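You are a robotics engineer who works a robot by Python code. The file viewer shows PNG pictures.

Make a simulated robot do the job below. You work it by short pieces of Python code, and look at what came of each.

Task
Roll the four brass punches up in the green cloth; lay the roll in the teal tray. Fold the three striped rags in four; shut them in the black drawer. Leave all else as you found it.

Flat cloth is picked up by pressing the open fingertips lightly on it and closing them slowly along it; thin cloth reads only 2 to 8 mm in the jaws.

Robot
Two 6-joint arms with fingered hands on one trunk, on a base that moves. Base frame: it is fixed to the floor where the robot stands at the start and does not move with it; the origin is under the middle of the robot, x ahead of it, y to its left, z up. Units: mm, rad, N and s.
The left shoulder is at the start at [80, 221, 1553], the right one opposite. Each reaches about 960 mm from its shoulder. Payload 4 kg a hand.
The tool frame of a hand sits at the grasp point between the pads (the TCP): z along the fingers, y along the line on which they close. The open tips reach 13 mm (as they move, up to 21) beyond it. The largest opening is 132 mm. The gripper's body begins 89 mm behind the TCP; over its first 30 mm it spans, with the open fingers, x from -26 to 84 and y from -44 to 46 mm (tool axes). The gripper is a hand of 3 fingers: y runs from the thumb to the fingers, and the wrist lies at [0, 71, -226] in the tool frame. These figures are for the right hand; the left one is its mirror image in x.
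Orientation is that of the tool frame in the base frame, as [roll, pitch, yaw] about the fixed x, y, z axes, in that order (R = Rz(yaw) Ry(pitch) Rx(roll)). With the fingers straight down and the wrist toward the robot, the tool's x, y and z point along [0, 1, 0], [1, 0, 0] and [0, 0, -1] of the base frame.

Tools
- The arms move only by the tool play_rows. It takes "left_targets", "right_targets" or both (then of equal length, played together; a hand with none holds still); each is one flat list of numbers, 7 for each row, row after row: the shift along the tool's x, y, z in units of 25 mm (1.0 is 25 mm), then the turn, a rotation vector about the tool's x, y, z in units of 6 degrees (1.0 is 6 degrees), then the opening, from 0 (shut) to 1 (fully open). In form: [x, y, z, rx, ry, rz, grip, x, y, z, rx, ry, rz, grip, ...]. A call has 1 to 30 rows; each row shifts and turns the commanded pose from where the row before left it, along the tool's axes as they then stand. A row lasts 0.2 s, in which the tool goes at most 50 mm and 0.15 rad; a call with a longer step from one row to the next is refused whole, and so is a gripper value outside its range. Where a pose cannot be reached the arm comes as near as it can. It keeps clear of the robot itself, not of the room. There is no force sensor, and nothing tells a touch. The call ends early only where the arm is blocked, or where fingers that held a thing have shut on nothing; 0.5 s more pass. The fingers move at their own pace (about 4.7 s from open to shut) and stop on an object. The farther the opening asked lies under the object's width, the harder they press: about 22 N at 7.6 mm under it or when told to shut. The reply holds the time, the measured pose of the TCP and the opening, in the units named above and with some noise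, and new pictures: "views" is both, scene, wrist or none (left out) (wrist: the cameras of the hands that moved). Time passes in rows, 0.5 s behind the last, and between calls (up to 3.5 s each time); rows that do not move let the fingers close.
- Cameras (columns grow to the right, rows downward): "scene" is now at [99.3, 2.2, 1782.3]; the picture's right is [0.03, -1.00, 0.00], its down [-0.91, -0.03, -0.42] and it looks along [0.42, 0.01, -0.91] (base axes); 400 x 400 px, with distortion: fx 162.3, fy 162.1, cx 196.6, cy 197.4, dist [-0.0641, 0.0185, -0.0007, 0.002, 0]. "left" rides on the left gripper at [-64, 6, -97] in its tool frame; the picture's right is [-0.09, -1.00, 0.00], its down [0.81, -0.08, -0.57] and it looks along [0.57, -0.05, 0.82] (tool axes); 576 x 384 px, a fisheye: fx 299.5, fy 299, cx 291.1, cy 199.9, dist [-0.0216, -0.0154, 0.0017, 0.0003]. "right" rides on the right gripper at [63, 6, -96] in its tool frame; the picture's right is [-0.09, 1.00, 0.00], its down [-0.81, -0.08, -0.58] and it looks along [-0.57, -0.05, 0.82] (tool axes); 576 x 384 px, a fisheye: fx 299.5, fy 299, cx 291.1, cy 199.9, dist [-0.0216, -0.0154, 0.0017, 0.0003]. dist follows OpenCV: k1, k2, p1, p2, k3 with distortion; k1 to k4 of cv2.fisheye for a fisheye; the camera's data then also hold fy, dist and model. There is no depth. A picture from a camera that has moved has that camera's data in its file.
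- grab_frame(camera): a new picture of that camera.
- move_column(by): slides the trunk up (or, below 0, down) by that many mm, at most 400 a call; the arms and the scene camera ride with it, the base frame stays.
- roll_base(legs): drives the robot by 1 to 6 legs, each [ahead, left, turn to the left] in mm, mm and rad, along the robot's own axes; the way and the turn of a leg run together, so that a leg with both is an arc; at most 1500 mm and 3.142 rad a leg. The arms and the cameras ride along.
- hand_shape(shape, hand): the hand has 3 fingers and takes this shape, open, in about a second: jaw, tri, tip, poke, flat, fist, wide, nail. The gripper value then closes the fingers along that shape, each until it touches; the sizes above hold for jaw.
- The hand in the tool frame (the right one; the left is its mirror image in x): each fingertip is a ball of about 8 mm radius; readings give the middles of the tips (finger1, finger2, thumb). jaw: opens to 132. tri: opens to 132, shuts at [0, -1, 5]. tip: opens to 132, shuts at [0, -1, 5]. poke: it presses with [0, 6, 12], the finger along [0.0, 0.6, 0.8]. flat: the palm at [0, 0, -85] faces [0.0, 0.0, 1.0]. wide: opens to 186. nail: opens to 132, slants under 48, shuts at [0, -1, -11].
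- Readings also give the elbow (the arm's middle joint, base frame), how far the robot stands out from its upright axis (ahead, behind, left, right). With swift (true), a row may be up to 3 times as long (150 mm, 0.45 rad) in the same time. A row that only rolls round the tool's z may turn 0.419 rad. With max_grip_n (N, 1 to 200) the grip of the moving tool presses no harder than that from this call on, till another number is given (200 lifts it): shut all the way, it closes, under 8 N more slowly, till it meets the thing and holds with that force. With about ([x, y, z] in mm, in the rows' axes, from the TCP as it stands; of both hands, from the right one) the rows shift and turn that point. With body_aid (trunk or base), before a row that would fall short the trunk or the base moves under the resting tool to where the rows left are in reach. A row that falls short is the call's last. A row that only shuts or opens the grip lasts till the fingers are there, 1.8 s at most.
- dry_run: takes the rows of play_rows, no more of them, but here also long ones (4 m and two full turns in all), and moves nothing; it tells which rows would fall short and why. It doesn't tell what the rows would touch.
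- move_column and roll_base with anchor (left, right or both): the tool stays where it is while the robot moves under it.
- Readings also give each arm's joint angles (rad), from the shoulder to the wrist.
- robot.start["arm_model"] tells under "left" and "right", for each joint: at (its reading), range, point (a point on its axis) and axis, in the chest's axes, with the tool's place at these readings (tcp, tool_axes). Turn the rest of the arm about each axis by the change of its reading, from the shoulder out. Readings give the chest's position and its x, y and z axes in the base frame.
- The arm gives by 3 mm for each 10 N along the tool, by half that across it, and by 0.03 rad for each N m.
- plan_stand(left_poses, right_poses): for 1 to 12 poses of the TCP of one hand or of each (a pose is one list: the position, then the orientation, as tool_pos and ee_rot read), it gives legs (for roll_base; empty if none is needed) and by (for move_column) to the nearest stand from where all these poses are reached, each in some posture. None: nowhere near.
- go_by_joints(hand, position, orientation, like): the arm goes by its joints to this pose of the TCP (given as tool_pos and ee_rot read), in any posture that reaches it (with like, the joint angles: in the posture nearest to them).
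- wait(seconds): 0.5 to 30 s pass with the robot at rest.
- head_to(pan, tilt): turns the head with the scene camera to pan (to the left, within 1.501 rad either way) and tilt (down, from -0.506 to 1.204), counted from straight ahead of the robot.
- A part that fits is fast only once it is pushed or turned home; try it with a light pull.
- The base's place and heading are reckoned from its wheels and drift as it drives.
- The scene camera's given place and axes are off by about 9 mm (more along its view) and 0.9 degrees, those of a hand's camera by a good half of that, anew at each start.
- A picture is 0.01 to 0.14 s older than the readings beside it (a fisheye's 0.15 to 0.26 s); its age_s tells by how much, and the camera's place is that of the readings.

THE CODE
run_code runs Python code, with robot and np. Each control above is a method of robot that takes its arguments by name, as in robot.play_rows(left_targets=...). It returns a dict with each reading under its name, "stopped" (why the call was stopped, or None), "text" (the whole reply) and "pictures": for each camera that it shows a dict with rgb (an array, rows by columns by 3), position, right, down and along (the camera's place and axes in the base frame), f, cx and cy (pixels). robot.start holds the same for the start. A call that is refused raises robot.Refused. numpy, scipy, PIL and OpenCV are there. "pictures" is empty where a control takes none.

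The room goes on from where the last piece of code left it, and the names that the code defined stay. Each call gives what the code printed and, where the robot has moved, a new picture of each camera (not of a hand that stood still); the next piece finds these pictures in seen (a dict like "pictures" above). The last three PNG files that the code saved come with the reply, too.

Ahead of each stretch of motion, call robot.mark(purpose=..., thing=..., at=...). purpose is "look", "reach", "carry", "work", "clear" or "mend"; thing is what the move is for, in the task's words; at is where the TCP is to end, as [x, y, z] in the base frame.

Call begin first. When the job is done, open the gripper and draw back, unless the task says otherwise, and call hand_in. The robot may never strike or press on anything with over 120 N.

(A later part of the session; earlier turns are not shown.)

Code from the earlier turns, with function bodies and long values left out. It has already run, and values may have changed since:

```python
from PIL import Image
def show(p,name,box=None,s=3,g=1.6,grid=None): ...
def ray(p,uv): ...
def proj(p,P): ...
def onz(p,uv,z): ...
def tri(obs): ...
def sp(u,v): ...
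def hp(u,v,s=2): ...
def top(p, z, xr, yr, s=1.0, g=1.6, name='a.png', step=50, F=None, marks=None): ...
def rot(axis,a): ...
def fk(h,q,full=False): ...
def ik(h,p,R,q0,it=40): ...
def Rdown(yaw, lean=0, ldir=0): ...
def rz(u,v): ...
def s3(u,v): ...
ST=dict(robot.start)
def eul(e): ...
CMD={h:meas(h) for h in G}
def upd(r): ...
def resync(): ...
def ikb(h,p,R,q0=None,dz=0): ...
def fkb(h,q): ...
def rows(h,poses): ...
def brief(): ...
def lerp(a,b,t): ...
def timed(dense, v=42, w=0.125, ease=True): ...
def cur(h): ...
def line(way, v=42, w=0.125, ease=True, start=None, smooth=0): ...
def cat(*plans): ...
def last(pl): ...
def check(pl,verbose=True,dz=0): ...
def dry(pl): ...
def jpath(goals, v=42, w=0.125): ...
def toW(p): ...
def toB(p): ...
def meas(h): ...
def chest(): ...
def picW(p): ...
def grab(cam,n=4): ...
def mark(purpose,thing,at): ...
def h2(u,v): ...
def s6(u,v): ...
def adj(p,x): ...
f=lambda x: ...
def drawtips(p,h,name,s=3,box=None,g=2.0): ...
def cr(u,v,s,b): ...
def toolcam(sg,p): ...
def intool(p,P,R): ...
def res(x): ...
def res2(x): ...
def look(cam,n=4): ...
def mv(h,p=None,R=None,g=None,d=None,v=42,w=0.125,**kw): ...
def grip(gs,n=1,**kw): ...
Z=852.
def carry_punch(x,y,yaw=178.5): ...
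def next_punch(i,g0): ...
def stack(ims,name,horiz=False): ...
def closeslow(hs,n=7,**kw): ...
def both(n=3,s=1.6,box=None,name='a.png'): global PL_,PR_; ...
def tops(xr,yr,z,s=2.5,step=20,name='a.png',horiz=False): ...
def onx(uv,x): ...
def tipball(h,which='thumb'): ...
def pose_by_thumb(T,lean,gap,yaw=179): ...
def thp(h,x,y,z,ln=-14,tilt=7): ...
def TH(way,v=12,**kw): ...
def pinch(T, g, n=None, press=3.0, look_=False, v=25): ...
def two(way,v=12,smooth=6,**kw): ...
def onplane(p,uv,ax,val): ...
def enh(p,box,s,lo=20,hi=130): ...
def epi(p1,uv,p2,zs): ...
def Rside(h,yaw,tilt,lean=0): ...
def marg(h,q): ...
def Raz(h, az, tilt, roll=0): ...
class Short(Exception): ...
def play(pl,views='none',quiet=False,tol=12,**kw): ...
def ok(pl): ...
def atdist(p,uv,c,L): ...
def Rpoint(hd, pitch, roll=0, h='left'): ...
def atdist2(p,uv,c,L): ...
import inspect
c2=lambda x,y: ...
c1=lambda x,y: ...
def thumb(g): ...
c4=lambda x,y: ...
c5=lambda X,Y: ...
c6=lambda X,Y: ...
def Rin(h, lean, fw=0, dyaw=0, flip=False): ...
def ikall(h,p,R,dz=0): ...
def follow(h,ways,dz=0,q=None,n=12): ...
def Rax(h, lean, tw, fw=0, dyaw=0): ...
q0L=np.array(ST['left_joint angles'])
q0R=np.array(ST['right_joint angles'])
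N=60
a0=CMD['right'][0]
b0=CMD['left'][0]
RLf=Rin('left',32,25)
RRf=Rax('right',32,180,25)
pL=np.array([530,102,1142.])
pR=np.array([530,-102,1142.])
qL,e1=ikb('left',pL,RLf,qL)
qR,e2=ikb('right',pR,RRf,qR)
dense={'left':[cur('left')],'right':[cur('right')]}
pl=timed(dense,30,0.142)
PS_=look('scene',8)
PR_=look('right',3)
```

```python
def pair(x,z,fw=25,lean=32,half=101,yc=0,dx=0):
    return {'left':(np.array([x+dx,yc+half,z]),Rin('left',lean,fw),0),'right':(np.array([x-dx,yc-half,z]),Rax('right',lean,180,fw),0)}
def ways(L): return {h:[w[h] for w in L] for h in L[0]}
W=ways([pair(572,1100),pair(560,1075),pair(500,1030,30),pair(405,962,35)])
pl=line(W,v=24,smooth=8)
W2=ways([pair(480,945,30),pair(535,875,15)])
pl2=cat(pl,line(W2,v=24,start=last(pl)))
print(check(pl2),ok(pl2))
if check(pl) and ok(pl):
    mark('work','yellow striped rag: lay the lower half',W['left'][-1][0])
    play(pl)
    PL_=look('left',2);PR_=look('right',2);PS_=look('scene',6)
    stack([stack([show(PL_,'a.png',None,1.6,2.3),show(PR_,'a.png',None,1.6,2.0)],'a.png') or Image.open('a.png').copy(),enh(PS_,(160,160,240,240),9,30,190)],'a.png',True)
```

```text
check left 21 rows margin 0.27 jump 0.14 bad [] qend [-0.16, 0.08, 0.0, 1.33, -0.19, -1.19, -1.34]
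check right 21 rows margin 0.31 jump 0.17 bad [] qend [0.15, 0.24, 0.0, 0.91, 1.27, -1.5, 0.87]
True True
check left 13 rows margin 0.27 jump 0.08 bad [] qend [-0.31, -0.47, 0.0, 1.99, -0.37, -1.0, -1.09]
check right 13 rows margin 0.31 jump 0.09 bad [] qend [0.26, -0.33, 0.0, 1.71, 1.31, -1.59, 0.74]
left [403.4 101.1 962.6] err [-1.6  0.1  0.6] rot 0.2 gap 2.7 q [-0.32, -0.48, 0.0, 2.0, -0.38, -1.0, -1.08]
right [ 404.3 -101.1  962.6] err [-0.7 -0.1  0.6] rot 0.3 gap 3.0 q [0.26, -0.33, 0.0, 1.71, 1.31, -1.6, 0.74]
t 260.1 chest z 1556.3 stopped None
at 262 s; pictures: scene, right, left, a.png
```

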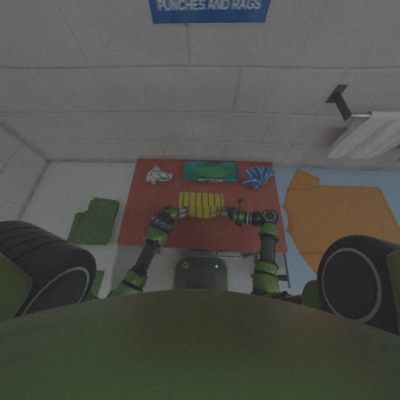

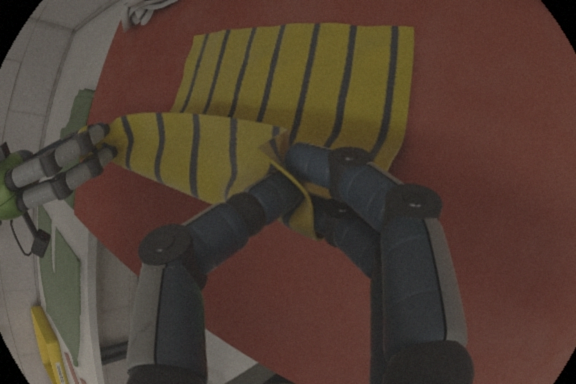

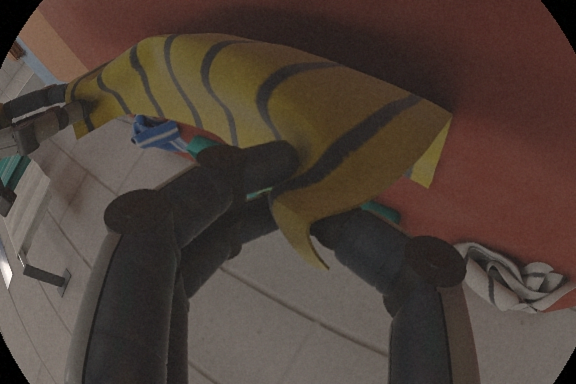

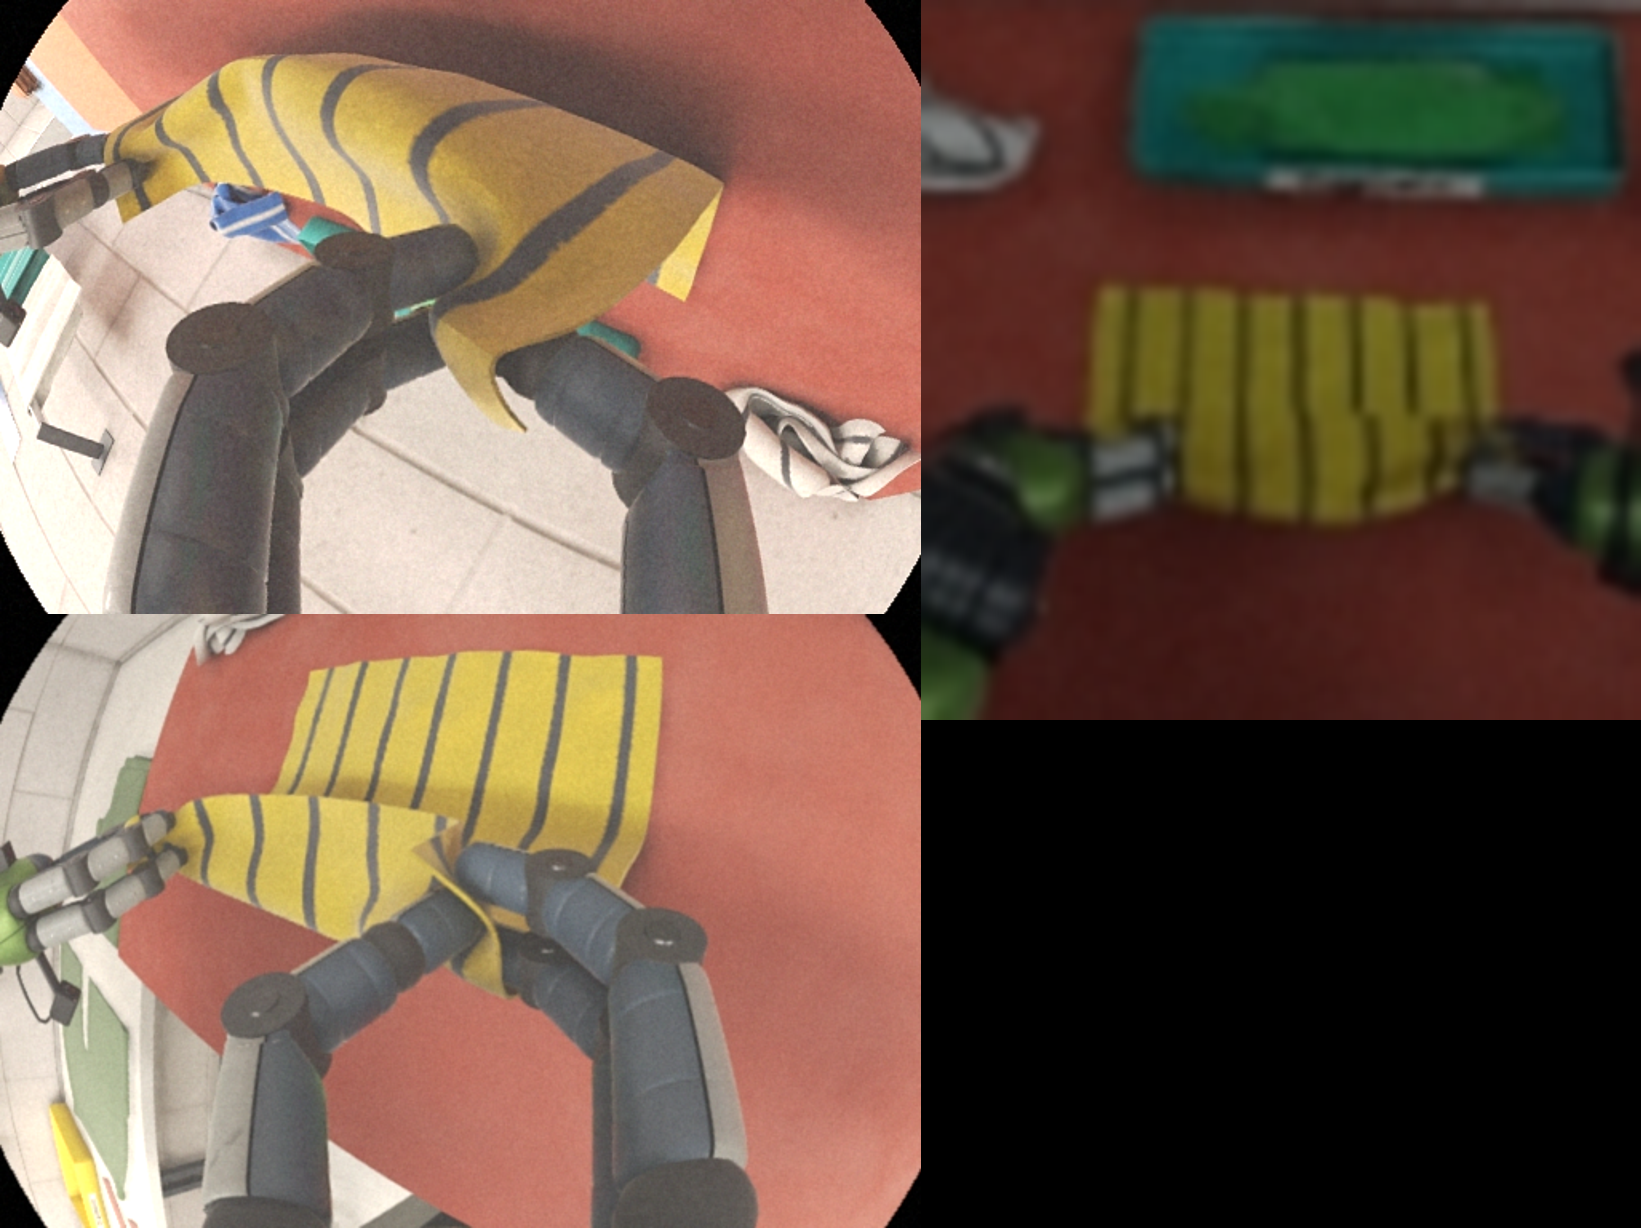

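```python
stack([top(PR_,Z+2,(380,620),(-170,190),3,2.0,name=None,step=20),top(PS_,Z+2,(380,620),(-170,190),3,1.6,name=None,step=20)],'a.png')
print(onz(PR_,[(194,36),(414,27.5)],Z+2),onz(PL_,[(428,187),(451,115)],Z+2))
# held edge: points on it seen by both hand cameras (stripe ends)
for a,b in [((235,145),(158,113)),((197,126),(196,114)),((163,117),(234,117)),((128,115),(274,126))]:
    print(tri([(PL_,a),(PR_,b)]))
print('tab B',tri([(PL_,(329,268)),(PR_,(78,128))]),'tab A',tri([(PL_,(76,138)),(PR_,(258,148))]))
```

```text
[[ 564.2  156.7  854. ]
 [ 559.3 -119.5  854. ]] [[559.6 151.3 854. ]
 [455.2 150.3 854. ]]
(array([436.1,  44.2, 941. ]), [3.3, 3.3])
(array([438.9,   4. , 934.6]), [2.4, 2.4])
(array([439.1, -34.8, 935.4]), [2.1, 2.1])
(array([434.9, -73.5, 944.6]), [2.1, 2.1])
tab B (array([413.8, 127.2, 982.5]), [2.1, 2.1]) tab A (array([418.5, -98.1, 985.8]), [2.6, 2.6])
at 262 s; pictures: a.png
```

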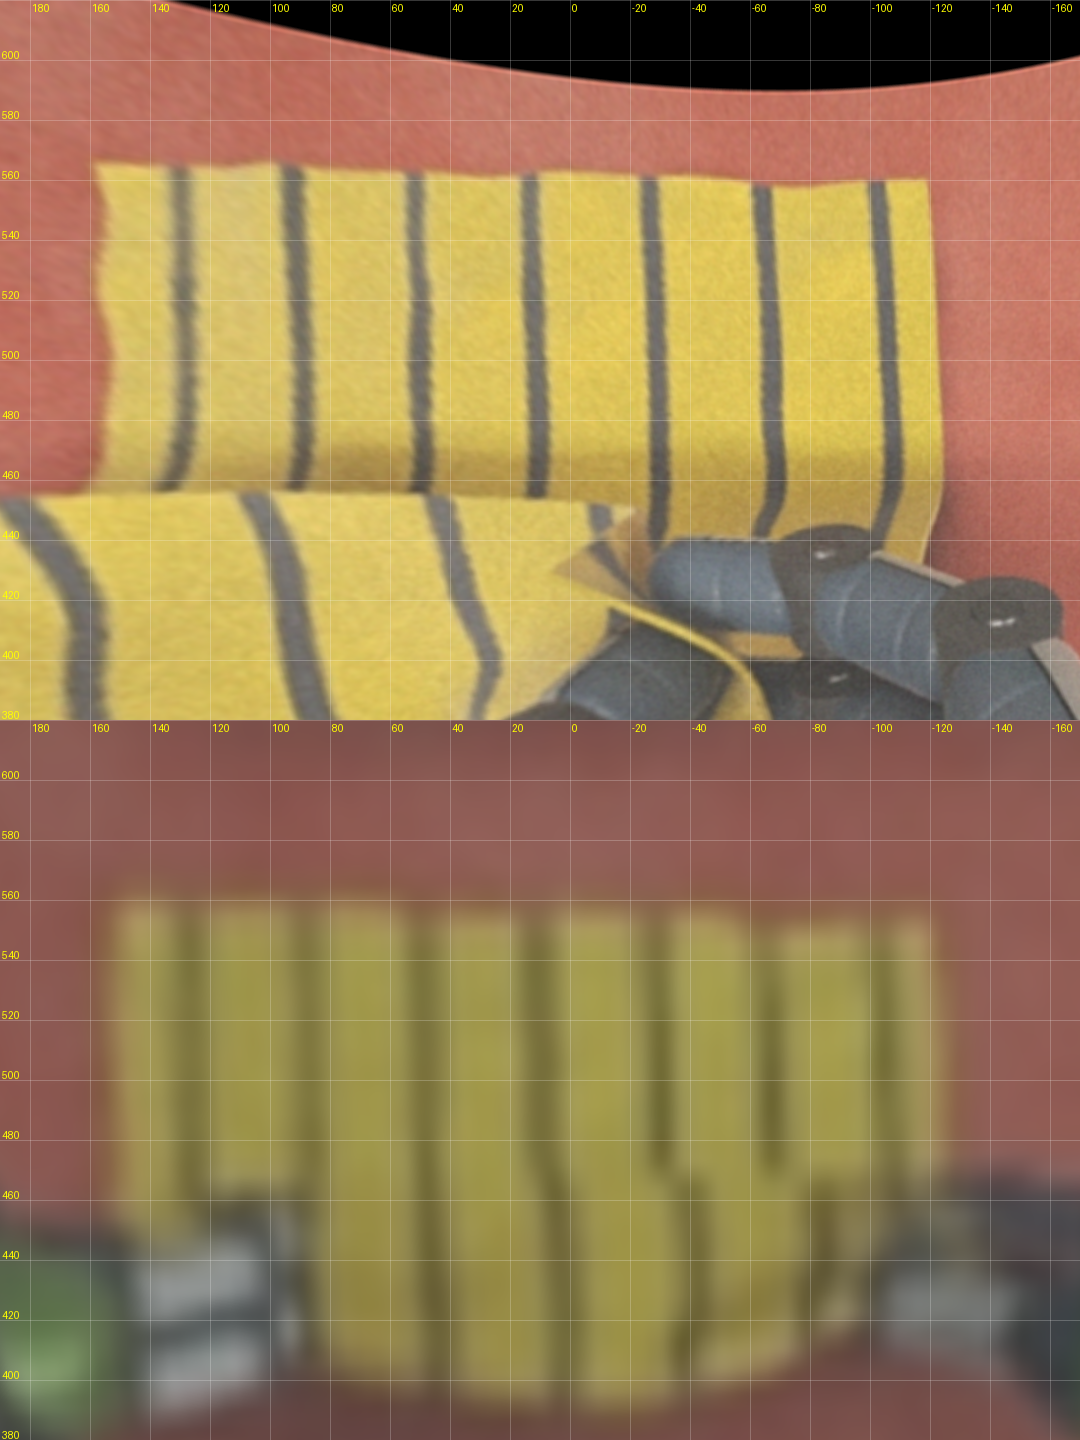

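```python
W=ways([pair(425,922,32,yc=9),pair(480,908,22,yc=9),pair(526,899,15,yc=9,dx=1.5)])
pl=line(W,v=18,smooth=8)
if check(pl) and ok(pl):
    mark('work','yellow striped rag: first fold',W['left'][-1][0])
    play(pl)
    PL_=look('left',2);PR_=look('right',2);PS_=look('scene',6)
    stack([stack([show(PL_,'a.png',None,1.6,2.3),show(PR_,'a.png',None,1.6,2.0)],'a.png') or Image.open('a.png').copy(),enh(PS_,(160,160,240,240),9,30,190)],'a.png',True)
```

```text
check left 10 rows margin 0.61 jump 0.07 bad [] qend [-0.14, 0.05, 0.0, 1.45, -0.18, -1.26, -1.38]
check right 10 rows margin 0.43 jump 0.08 bad [] qend [0.13, 0.16, 0.0, 1.09, 1.27, -1.52, 0.97]
left [527.2 109.9 898.8] err [-0.3 -0.1 -0.2] rot 0.2 gap 2.7 q [-0.14, 0.03, 0.0, 1.47, -0.18, -1.26, -1.38]
right [524.7 -92.3 899. ] err [ 0.2 -0.3  0. ] rot 0.1 gap 3.0 q [0.13, 0.15, 0.0, 1.11, 1.27, -1.52, 0.98]
t 265.3 chest z 1556.3 stopped None
at 267 s; pictures: scene, right, left, a.png
```

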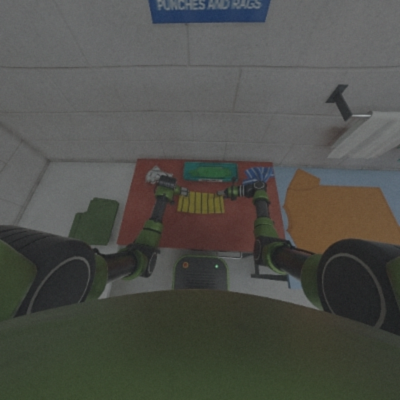

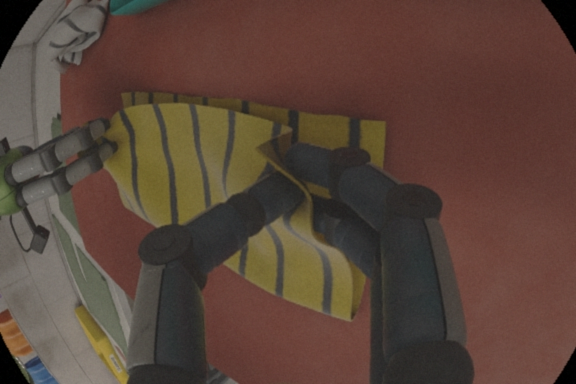

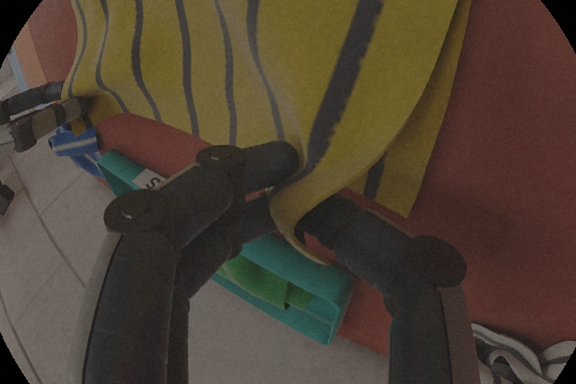

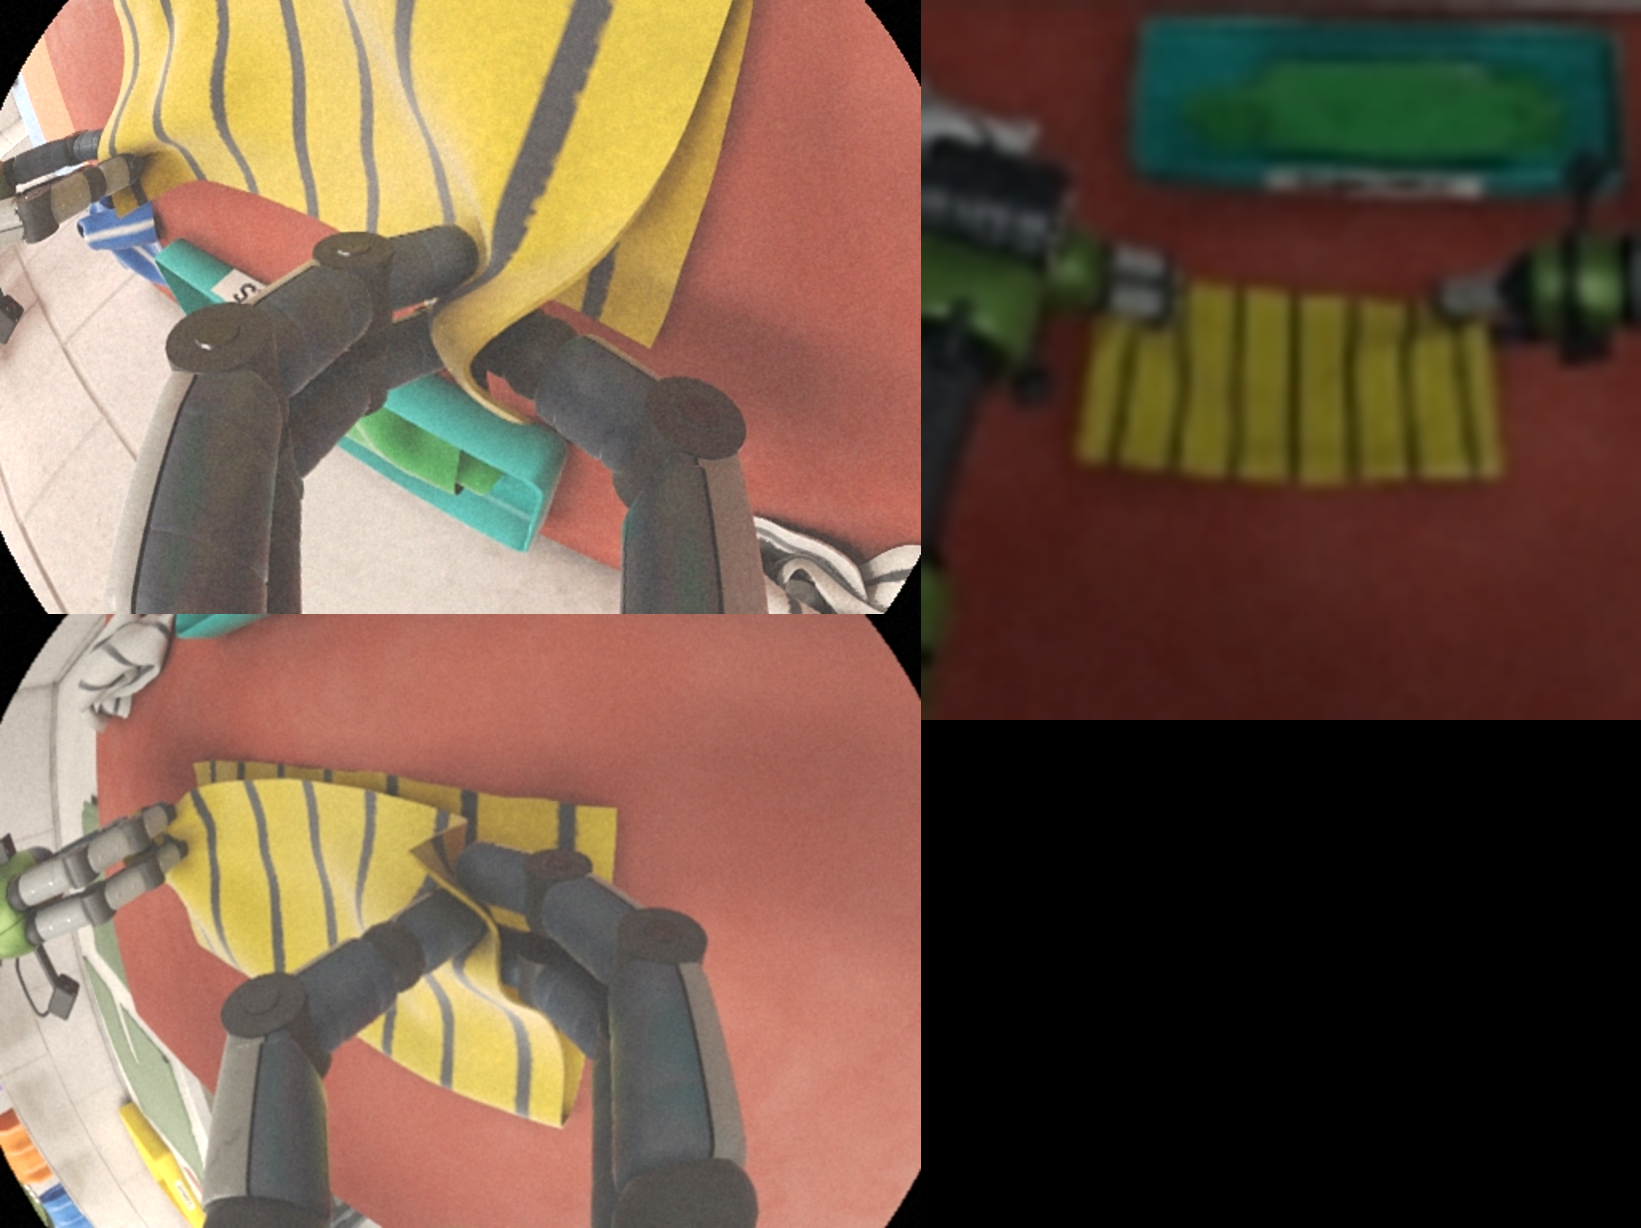

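```python
print('lower corners',onz(PR_,[(122,93),(385,121)],Z+2),onz(PL_,[(408,217)],Z+2))
print('lower stripes',onz(PR_,[(133,93),(150,93),(175,95),(205,98),(245,101),(294,111),(355,117)],Z+2))
for a,b in [((233,146),(156,104)),((196,136),(193,104)),((160,121),(232,111)),((127,114),(277,124))]:
    print(tri([(PL_,a),(PR_,b)]))
print('fold',onz(PR_,[(351,321),(327,314),(279,296),(242,275)],Z+5),onz(PS_,[(177.5,211.3),(200,213.3),(224.5,212.7)],Z+5))
```

```text
lower corners [[ 566.7  157.   854. ]
 [ 557.4 -118.8  854. ]] [[564.6 153.7 854. ]]
lower stripes [[ 565.8  129.3  854. ]
 [ 564.8   93.6  854. ]
 [ 562.4   52.   854. ]
 [ 560.2   13.3  854. ]
 [ 559.4  -26.4  854. ]
 [ 555.7  -64.3  854. ]
 [ 556.9 -102.2  854. ]]
(array([552.3,  52.7, 869.2]), [5.3, 5.3])
(array([555.3,  13.7, 864.3]), [1.5, 1.5])
(array([552. , -26. , 864.9]), [1.6, 1.6])
(array([548.6, -65.5, 871.7]), [1.2, 1.2])
fold [[ 424.9 -120.9  857. ]
 [ 422.3 -102.4  857. ]
 [ 419.2  -61.3  857. ]
 [ 422.6  -24.3  857. ]] [[ 425.3  150.4  857. ]
 [ 417.    15.7  857. ]
 [ 425.1 -128.8  857. ]]
at 267 s; pictures: none, as the robot has not moved
```

```python
RL_=Rin('left',35,10);RR_=Rax('right',35,180,10)
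W={'left':[([538,114,885],RL_,0),([539,116,875],RL_,0)],'right':[([531,-91,886],RR_,0),([532,-90,877],RR_,0)]}
pl=line(W,v=12,smooth=6)
W2={'left':[([539,117,879],RL_,.13)],'right':[([532,-91,882],RR_,.13)]}
pl=cat(pl,{h:[lerp(last(pl)[h],(np.array(W2[h][0][0],float),)+W2[h][0][1:],t) for t in (1/3,2/3,1)] for h in W2})
W3={'left':[([539,150,882],RL_,.2),([535,180,900],RL_,.3),([525,190,945],RL_,.4)],'right':[([532,-125,885],RR_,.2),([528,-155,903],RR_,.3),([520,-165,948],RR_,.4)]}
pl3=line(W3,v=16,smooth=8,start=last(pl))
if check(cat(pl,pl3)) and ok(cat(pl,pl3)):
    play(pl)
    mark('clear','yellow striped rag',W3['left'][-1][0])
    play(pl3)
    PL_=look('left',3);PR_=look('right',3);PS_=look('scene',6)
    stack([top(PL_,Z+5,(400,600),(-150,180),2.6,2.3,name=None,step=20),top(PR_,Z+5,(400,600),(-150,180),2.6,2.0,name=None,step=20),top(PS_,Z+5,(400,600),(-150,180),2.6,1.6,name=None,step=20)],'a.png')
```

```text
check left 16 rows margin 0.56 jump 0.08 bad [] qend [0.09, 0.07, 0.0, 1.56, -0.07, -1.45, -1.65]
check right 16 rows margin 0.24 jump 0.11 bad [] qend [0.31, 0.19, 0.0, 1.18, 1.26, -1.77, 1.12]
left [538.3 116.5 879.1] err [-0.7 -0.5  0.1] rot 0.2 gap 17.8 q [-0.09, 0.13, 0.0, 1.3, -0.11, -1.26, -1.45]
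right [532.1 -90.8 881.6] err [ 0.1  0.2 -0.4] rot 0.3 gap 16.5 q [0.14, 0.27, 0.0, 0.86, 1.3, -1.55, 0.93]
t 268.8 chest z 1556.3 stopped None
left [524.6 189.6 945.1] err [-0.4 -0.4  0.1] rot 0.2 gap 51.8 q [0.09, 0.06, 0.0, 1.57, -0.08, -1.45, -1.65]
right [ 520.2 -165.2  947.4] err [ 0.2 -0.2 -0.6] rot 0.3 gap 51.0 q [0.32, 0.18, 0.0, 1.18, 1.26, -1.78, 1.12]
t 271.2 chest z 1556.3 stopped None
at 271 s; pictures: scene, right, left, a.png
```

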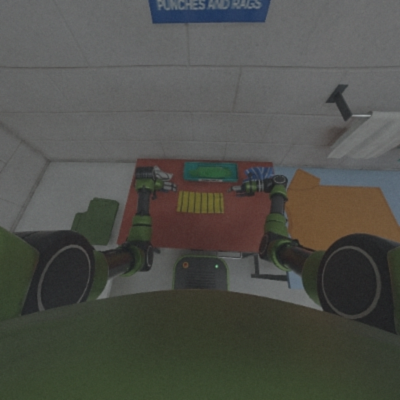

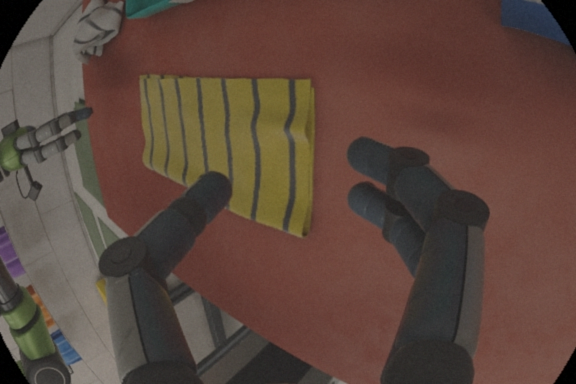

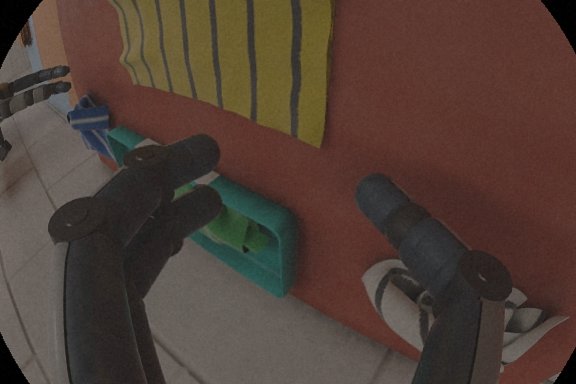

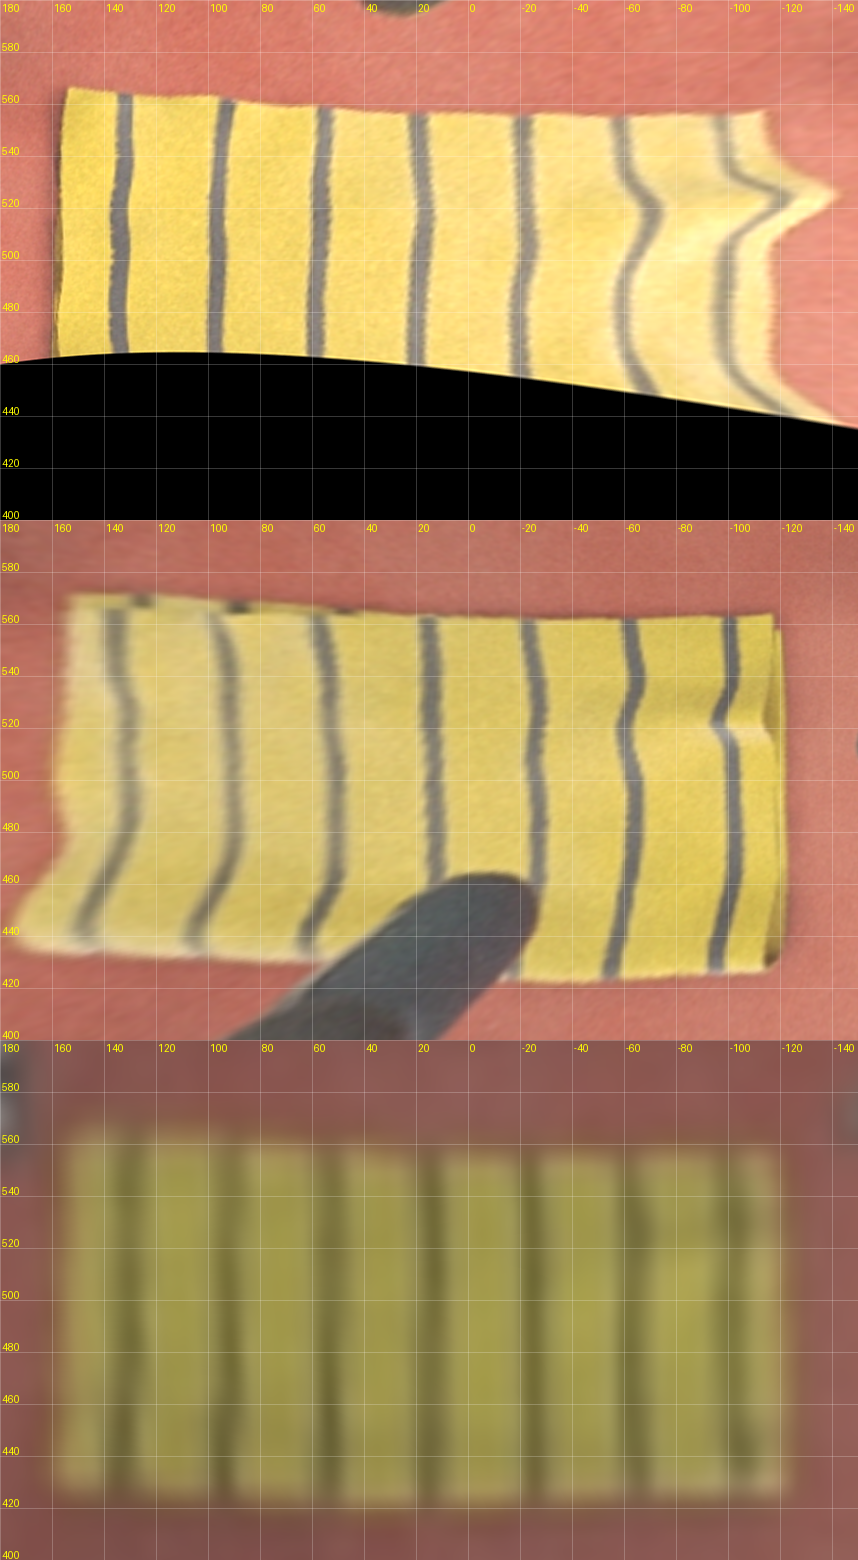

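```python
YEL=dict(x=(424,560),y=(-119,156))
PS_=look('scene',10)
stack([top(PS_,Z+15,(540,820),(-500,-200),2.6,1.8,name=None,step=20),top(PS_,Z+15,(540,820),(150,450),2.6,1.5,name=None,step=20)],'a.png',True)
qn=np.array([-.2,.2,0,1.4,-.3,-1.4,-1.9])
for dz in (0,-50,-90,-130):
    out=[]
    for h,p,R in [('right',[680,-425,862],Rdown(135,1)),('right',[680,-425,862],Rdown(135,15)),('left',[700,-290,862],Rdown(-135,1)),('left',[700,-290,862],Rside('left',-135,15,15)),('right',[580,-400,1130],Rside('right',135,15,35)),('left',[580,-200,1130],Rside('left',-135,15,35)),('right',[420,-400,950],Rside('right',135,15,15)),('left',[420,-200,950],Rside('left',-135,15,15))]:
        q,e=ikb(h,p,R,qn,dz);out.append((round(e),round(float(marg(h,q)),2)))
    print(dz,out)
```

```text
0 [(32, 0.0), (0, 0.5), (195, 0.57), (170, 0.0), (0, 0.47), (0, 0.52), (0, 0.06), (0, 0.52)]
-50 [(0, 0.59), (0, 0.74), (189, 0.0), (139, 0.0), (0, 0.48), (0, 0.45), (0, 0.1), (0, 0.41)]
-90 [(0, 0.56), (0, 0.63), (171, 0.0), (115, 0.0), (0, 0.42), (0, 0.4), (0, 0.13), (0, 0.33)]
-130 [(0, 0.49), (0, 0.55), (154, 0.0), (94, 0.0), (0, 0.37), (0, 0.35), (0, 0.15), (0, 0.25)]
at 271 s; pictures: a.png
```

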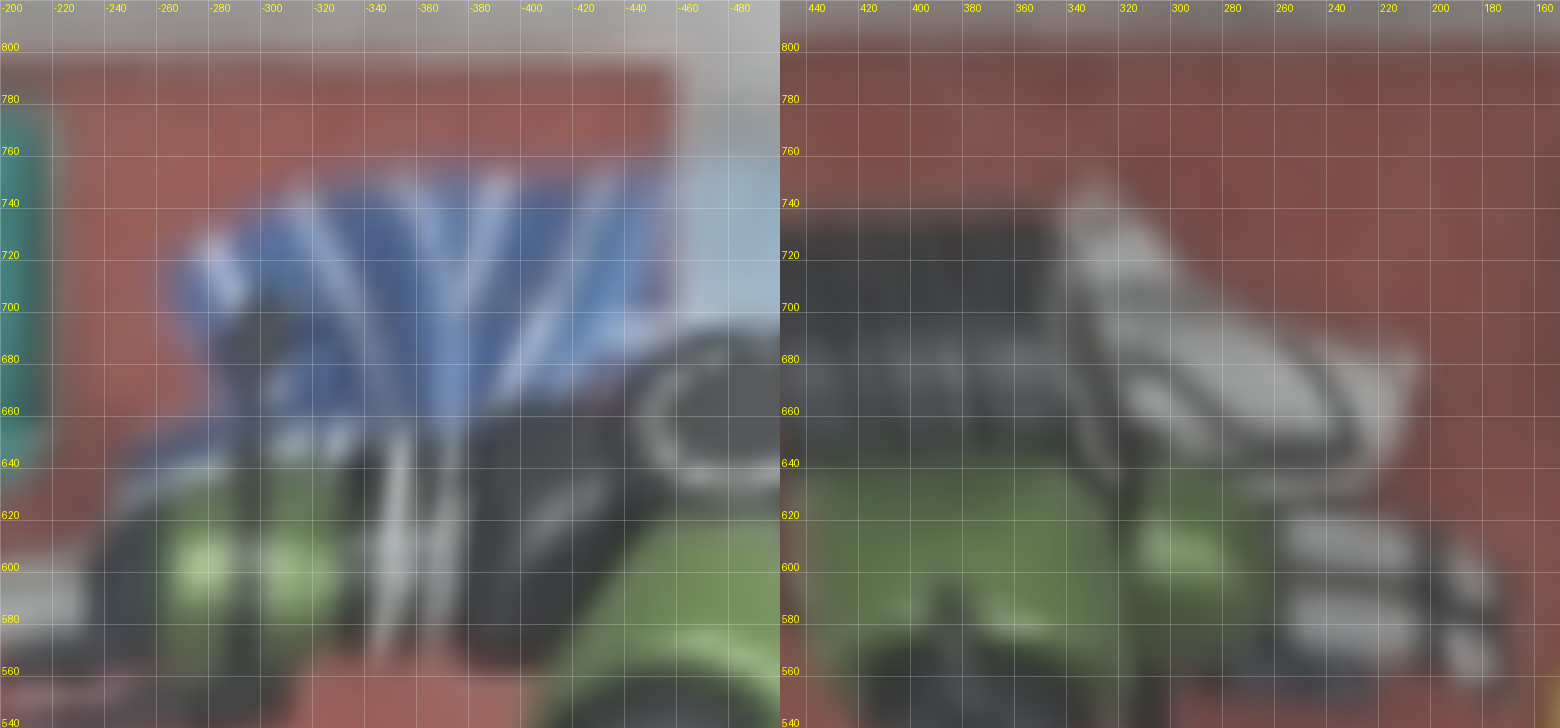

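```python
im=enh(PS_,(100,235,320,310),7,20,190)
stack([im,top(PS_,0,(-100,500),(-1000,1000),0.75,1.5,name=None,step=100)],'a.png')
print({k:v for k,v in ST.items() if 'left' not in k and 'right' not in k})
print([ (k,v) for k,v in ST.items() if 'stands' in k or 'out' in k])
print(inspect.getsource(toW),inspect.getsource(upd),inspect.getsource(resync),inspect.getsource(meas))
```

```text
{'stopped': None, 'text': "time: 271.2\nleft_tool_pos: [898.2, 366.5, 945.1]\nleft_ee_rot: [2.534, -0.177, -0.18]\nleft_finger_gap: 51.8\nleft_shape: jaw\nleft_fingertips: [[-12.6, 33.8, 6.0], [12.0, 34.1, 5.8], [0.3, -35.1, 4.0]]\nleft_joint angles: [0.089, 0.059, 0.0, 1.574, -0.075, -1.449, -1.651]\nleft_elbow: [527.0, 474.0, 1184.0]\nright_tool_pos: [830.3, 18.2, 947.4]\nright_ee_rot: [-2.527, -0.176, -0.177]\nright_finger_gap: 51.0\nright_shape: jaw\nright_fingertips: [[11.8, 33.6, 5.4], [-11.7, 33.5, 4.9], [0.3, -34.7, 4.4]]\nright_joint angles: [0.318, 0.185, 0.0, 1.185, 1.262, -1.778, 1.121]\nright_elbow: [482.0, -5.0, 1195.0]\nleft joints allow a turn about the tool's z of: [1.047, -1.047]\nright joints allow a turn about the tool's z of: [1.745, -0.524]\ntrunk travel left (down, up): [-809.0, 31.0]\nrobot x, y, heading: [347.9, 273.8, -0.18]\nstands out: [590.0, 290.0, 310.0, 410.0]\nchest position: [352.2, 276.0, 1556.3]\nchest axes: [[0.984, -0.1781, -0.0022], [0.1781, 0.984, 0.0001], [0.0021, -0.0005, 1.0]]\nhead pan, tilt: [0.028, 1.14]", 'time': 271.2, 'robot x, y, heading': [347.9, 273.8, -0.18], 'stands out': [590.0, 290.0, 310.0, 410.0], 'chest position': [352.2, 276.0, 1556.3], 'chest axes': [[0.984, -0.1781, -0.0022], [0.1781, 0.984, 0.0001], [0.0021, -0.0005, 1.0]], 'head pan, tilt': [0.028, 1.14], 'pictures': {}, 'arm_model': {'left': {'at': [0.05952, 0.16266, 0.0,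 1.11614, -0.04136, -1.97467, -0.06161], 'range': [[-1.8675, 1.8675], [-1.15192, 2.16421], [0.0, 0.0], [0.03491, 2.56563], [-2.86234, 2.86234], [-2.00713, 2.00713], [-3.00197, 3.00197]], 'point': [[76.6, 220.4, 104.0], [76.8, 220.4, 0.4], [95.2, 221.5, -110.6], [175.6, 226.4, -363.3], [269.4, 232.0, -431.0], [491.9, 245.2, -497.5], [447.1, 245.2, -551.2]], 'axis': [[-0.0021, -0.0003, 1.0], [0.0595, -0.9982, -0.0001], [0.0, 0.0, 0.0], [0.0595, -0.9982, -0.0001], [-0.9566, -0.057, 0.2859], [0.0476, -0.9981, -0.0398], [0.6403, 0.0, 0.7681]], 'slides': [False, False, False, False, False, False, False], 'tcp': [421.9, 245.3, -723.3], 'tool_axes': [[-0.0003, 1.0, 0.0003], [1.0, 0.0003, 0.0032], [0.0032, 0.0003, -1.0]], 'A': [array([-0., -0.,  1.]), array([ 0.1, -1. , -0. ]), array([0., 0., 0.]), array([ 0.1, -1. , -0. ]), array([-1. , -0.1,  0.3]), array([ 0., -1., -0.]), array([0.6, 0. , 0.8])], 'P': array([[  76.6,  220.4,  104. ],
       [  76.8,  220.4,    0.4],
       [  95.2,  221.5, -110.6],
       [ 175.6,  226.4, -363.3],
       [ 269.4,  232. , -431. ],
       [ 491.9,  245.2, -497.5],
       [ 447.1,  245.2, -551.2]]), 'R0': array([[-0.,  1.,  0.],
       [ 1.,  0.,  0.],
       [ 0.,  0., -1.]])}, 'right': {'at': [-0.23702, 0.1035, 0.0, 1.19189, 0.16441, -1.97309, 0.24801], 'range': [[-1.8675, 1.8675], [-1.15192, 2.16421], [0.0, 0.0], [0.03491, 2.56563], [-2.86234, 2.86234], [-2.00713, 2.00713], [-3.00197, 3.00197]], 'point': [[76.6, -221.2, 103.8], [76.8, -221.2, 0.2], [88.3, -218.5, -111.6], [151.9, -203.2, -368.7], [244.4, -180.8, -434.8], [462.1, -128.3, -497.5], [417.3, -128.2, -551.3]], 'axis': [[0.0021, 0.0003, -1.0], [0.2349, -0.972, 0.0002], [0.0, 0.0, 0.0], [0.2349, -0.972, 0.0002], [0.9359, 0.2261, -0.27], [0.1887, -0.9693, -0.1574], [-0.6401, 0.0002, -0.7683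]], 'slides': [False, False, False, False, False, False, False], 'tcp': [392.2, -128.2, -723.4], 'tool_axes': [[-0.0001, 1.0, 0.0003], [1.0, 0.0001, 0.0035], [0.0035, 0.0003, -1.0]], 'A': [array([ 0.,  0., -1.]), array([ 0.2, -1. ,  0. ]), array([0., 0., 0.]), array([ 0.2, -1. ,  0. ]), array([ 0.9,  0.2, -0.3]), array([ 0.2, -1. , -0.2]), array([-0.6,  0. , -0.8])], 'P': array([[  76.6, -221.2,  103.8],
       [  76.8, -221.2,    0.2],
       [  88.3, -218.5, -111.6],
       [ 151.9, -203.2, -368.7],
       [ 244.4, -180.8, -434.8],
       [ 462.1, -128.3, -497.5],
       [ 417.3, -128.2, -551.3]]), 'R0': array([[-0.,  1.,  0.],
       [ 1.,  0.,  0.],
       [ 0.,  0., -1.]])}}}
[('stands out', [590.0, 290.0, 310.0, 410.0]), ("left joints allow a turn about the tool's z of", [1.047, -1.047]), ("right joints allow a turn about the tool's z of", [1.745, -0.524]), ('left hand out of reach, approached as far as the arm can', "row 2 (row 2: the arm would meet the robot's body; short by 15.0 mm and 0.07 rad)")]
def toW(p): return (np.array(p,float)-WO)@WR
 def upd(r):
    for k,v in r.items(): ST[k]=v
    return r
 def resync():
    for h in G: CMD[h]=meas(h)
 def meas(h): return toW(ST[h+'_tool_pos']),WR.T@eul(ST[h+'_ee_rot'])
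at 271 s; pictures: a.png
```

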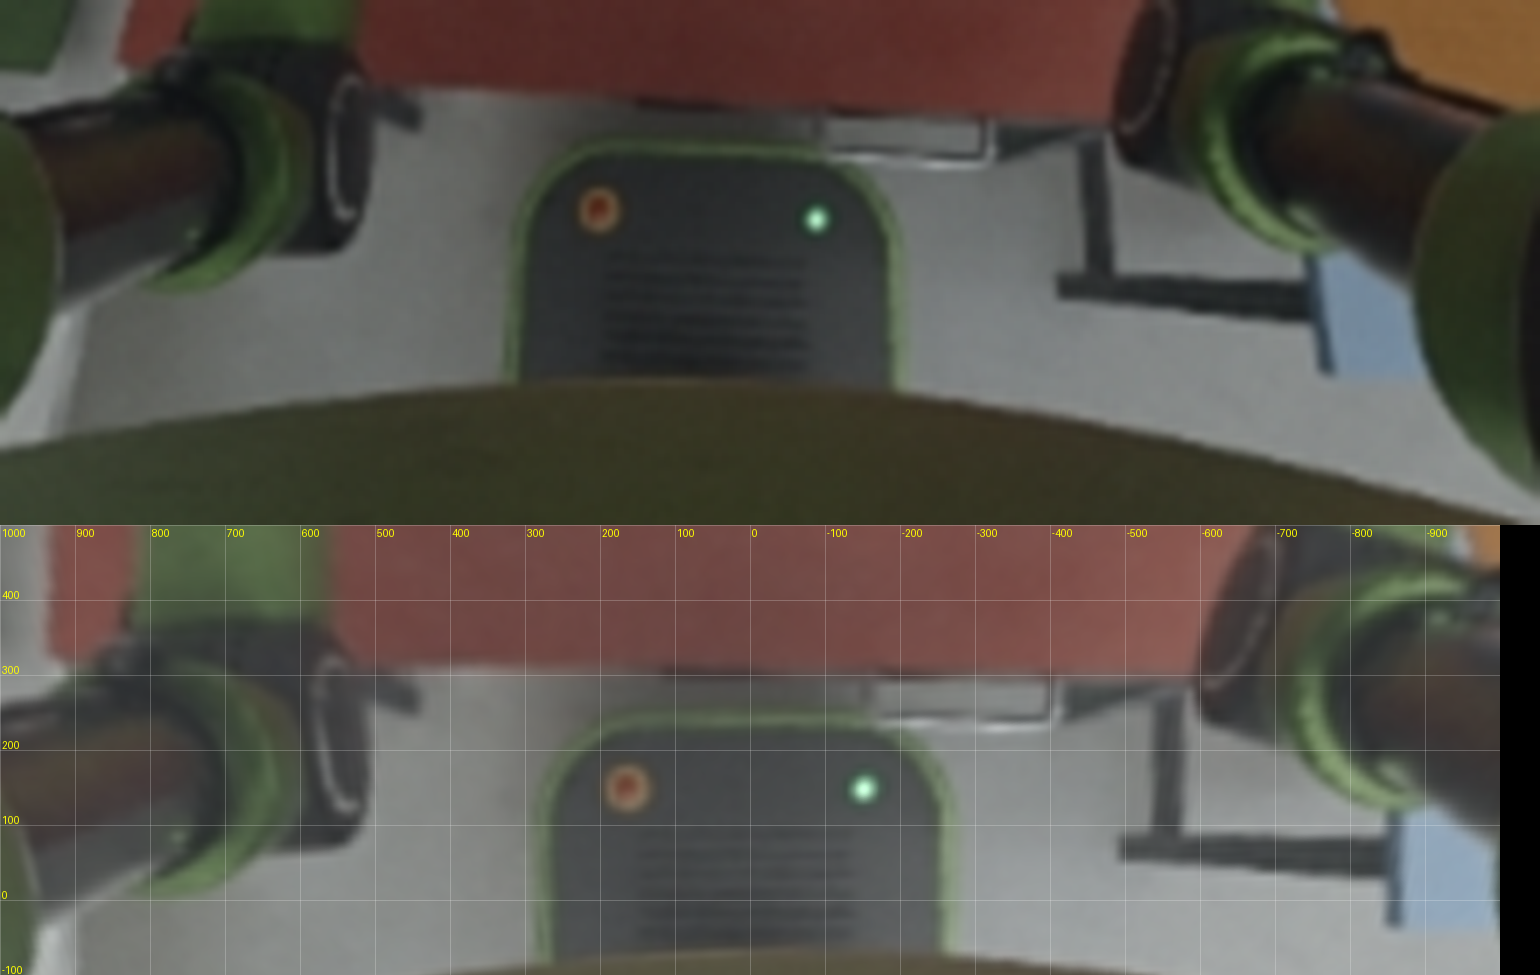

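```python
Rb=Rdown(100,12,0);pb=np.array([610,-350,1000.])
qb,e=ikb('right',pb,Rb,np.array([.1,.2,0,1.4,0,-1.5,-1.7]));print(np.round(qb,2),e)
q0=np.array(ST['right_joint angles']);qm=(q0+qb)/2;qm[5]=-1.72
pl=jpath({'right':[(qm,.45),(qb,.45)]},w=0.142)
print([np.round(p[0]).tolist() for p in pl['right']][::3])
if check(pl) and ok(pl):
    mark('reach','blue striped rag',pb)
    play(pl)
    PR_=look('right',4)
    stack([show(PR_,'a.png',None,2,2.2),top(PR_,Z+12,(560,800),(-490,-200),3.5,2.2,name=None,step=20)],'a.png')
```

```text
[ 0.1  0.2  0.   1.5 -0.7 -1.3 -1.8] 0.16698796115923717
[[524.0, -169.0, 944.0], [551.0, -193.0, 931.0], [574.0, -213.0, 930.0], [590.0, -227.0, 935.0], [603.0, -239.0, 943.0], [611.0, -252.0, 952.0], [617.0, -269.0, 961.0], [616.0, -295.0, 971.0], [612.0, -330.0, 988.0]]
check right 27 rows margin 0.24 jump 0.12 bad [] qend [0.13, 0.25, 0.0, 1.47, -0.66, -1.34, -1.77]
left [524.2 189.3 945.2] err [-0.8 -0.7  0.2] rot 0.2 gap 51.8 q [0.09, 0.06, 0.0, 1.58, -0.08, -1.45, -1.65]
right [ 610.4 -350.6  999. ] err [ 0.5 -0.7 -1. ] rot 0.3 gap 58.3 q [0.14, 0.25, 0.0, 1.48, -0.65, -1.34, -1.78]
t 277.1 chest z 1556.3 stopped None
at 277 s; pictures: scene, right, a.png
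```

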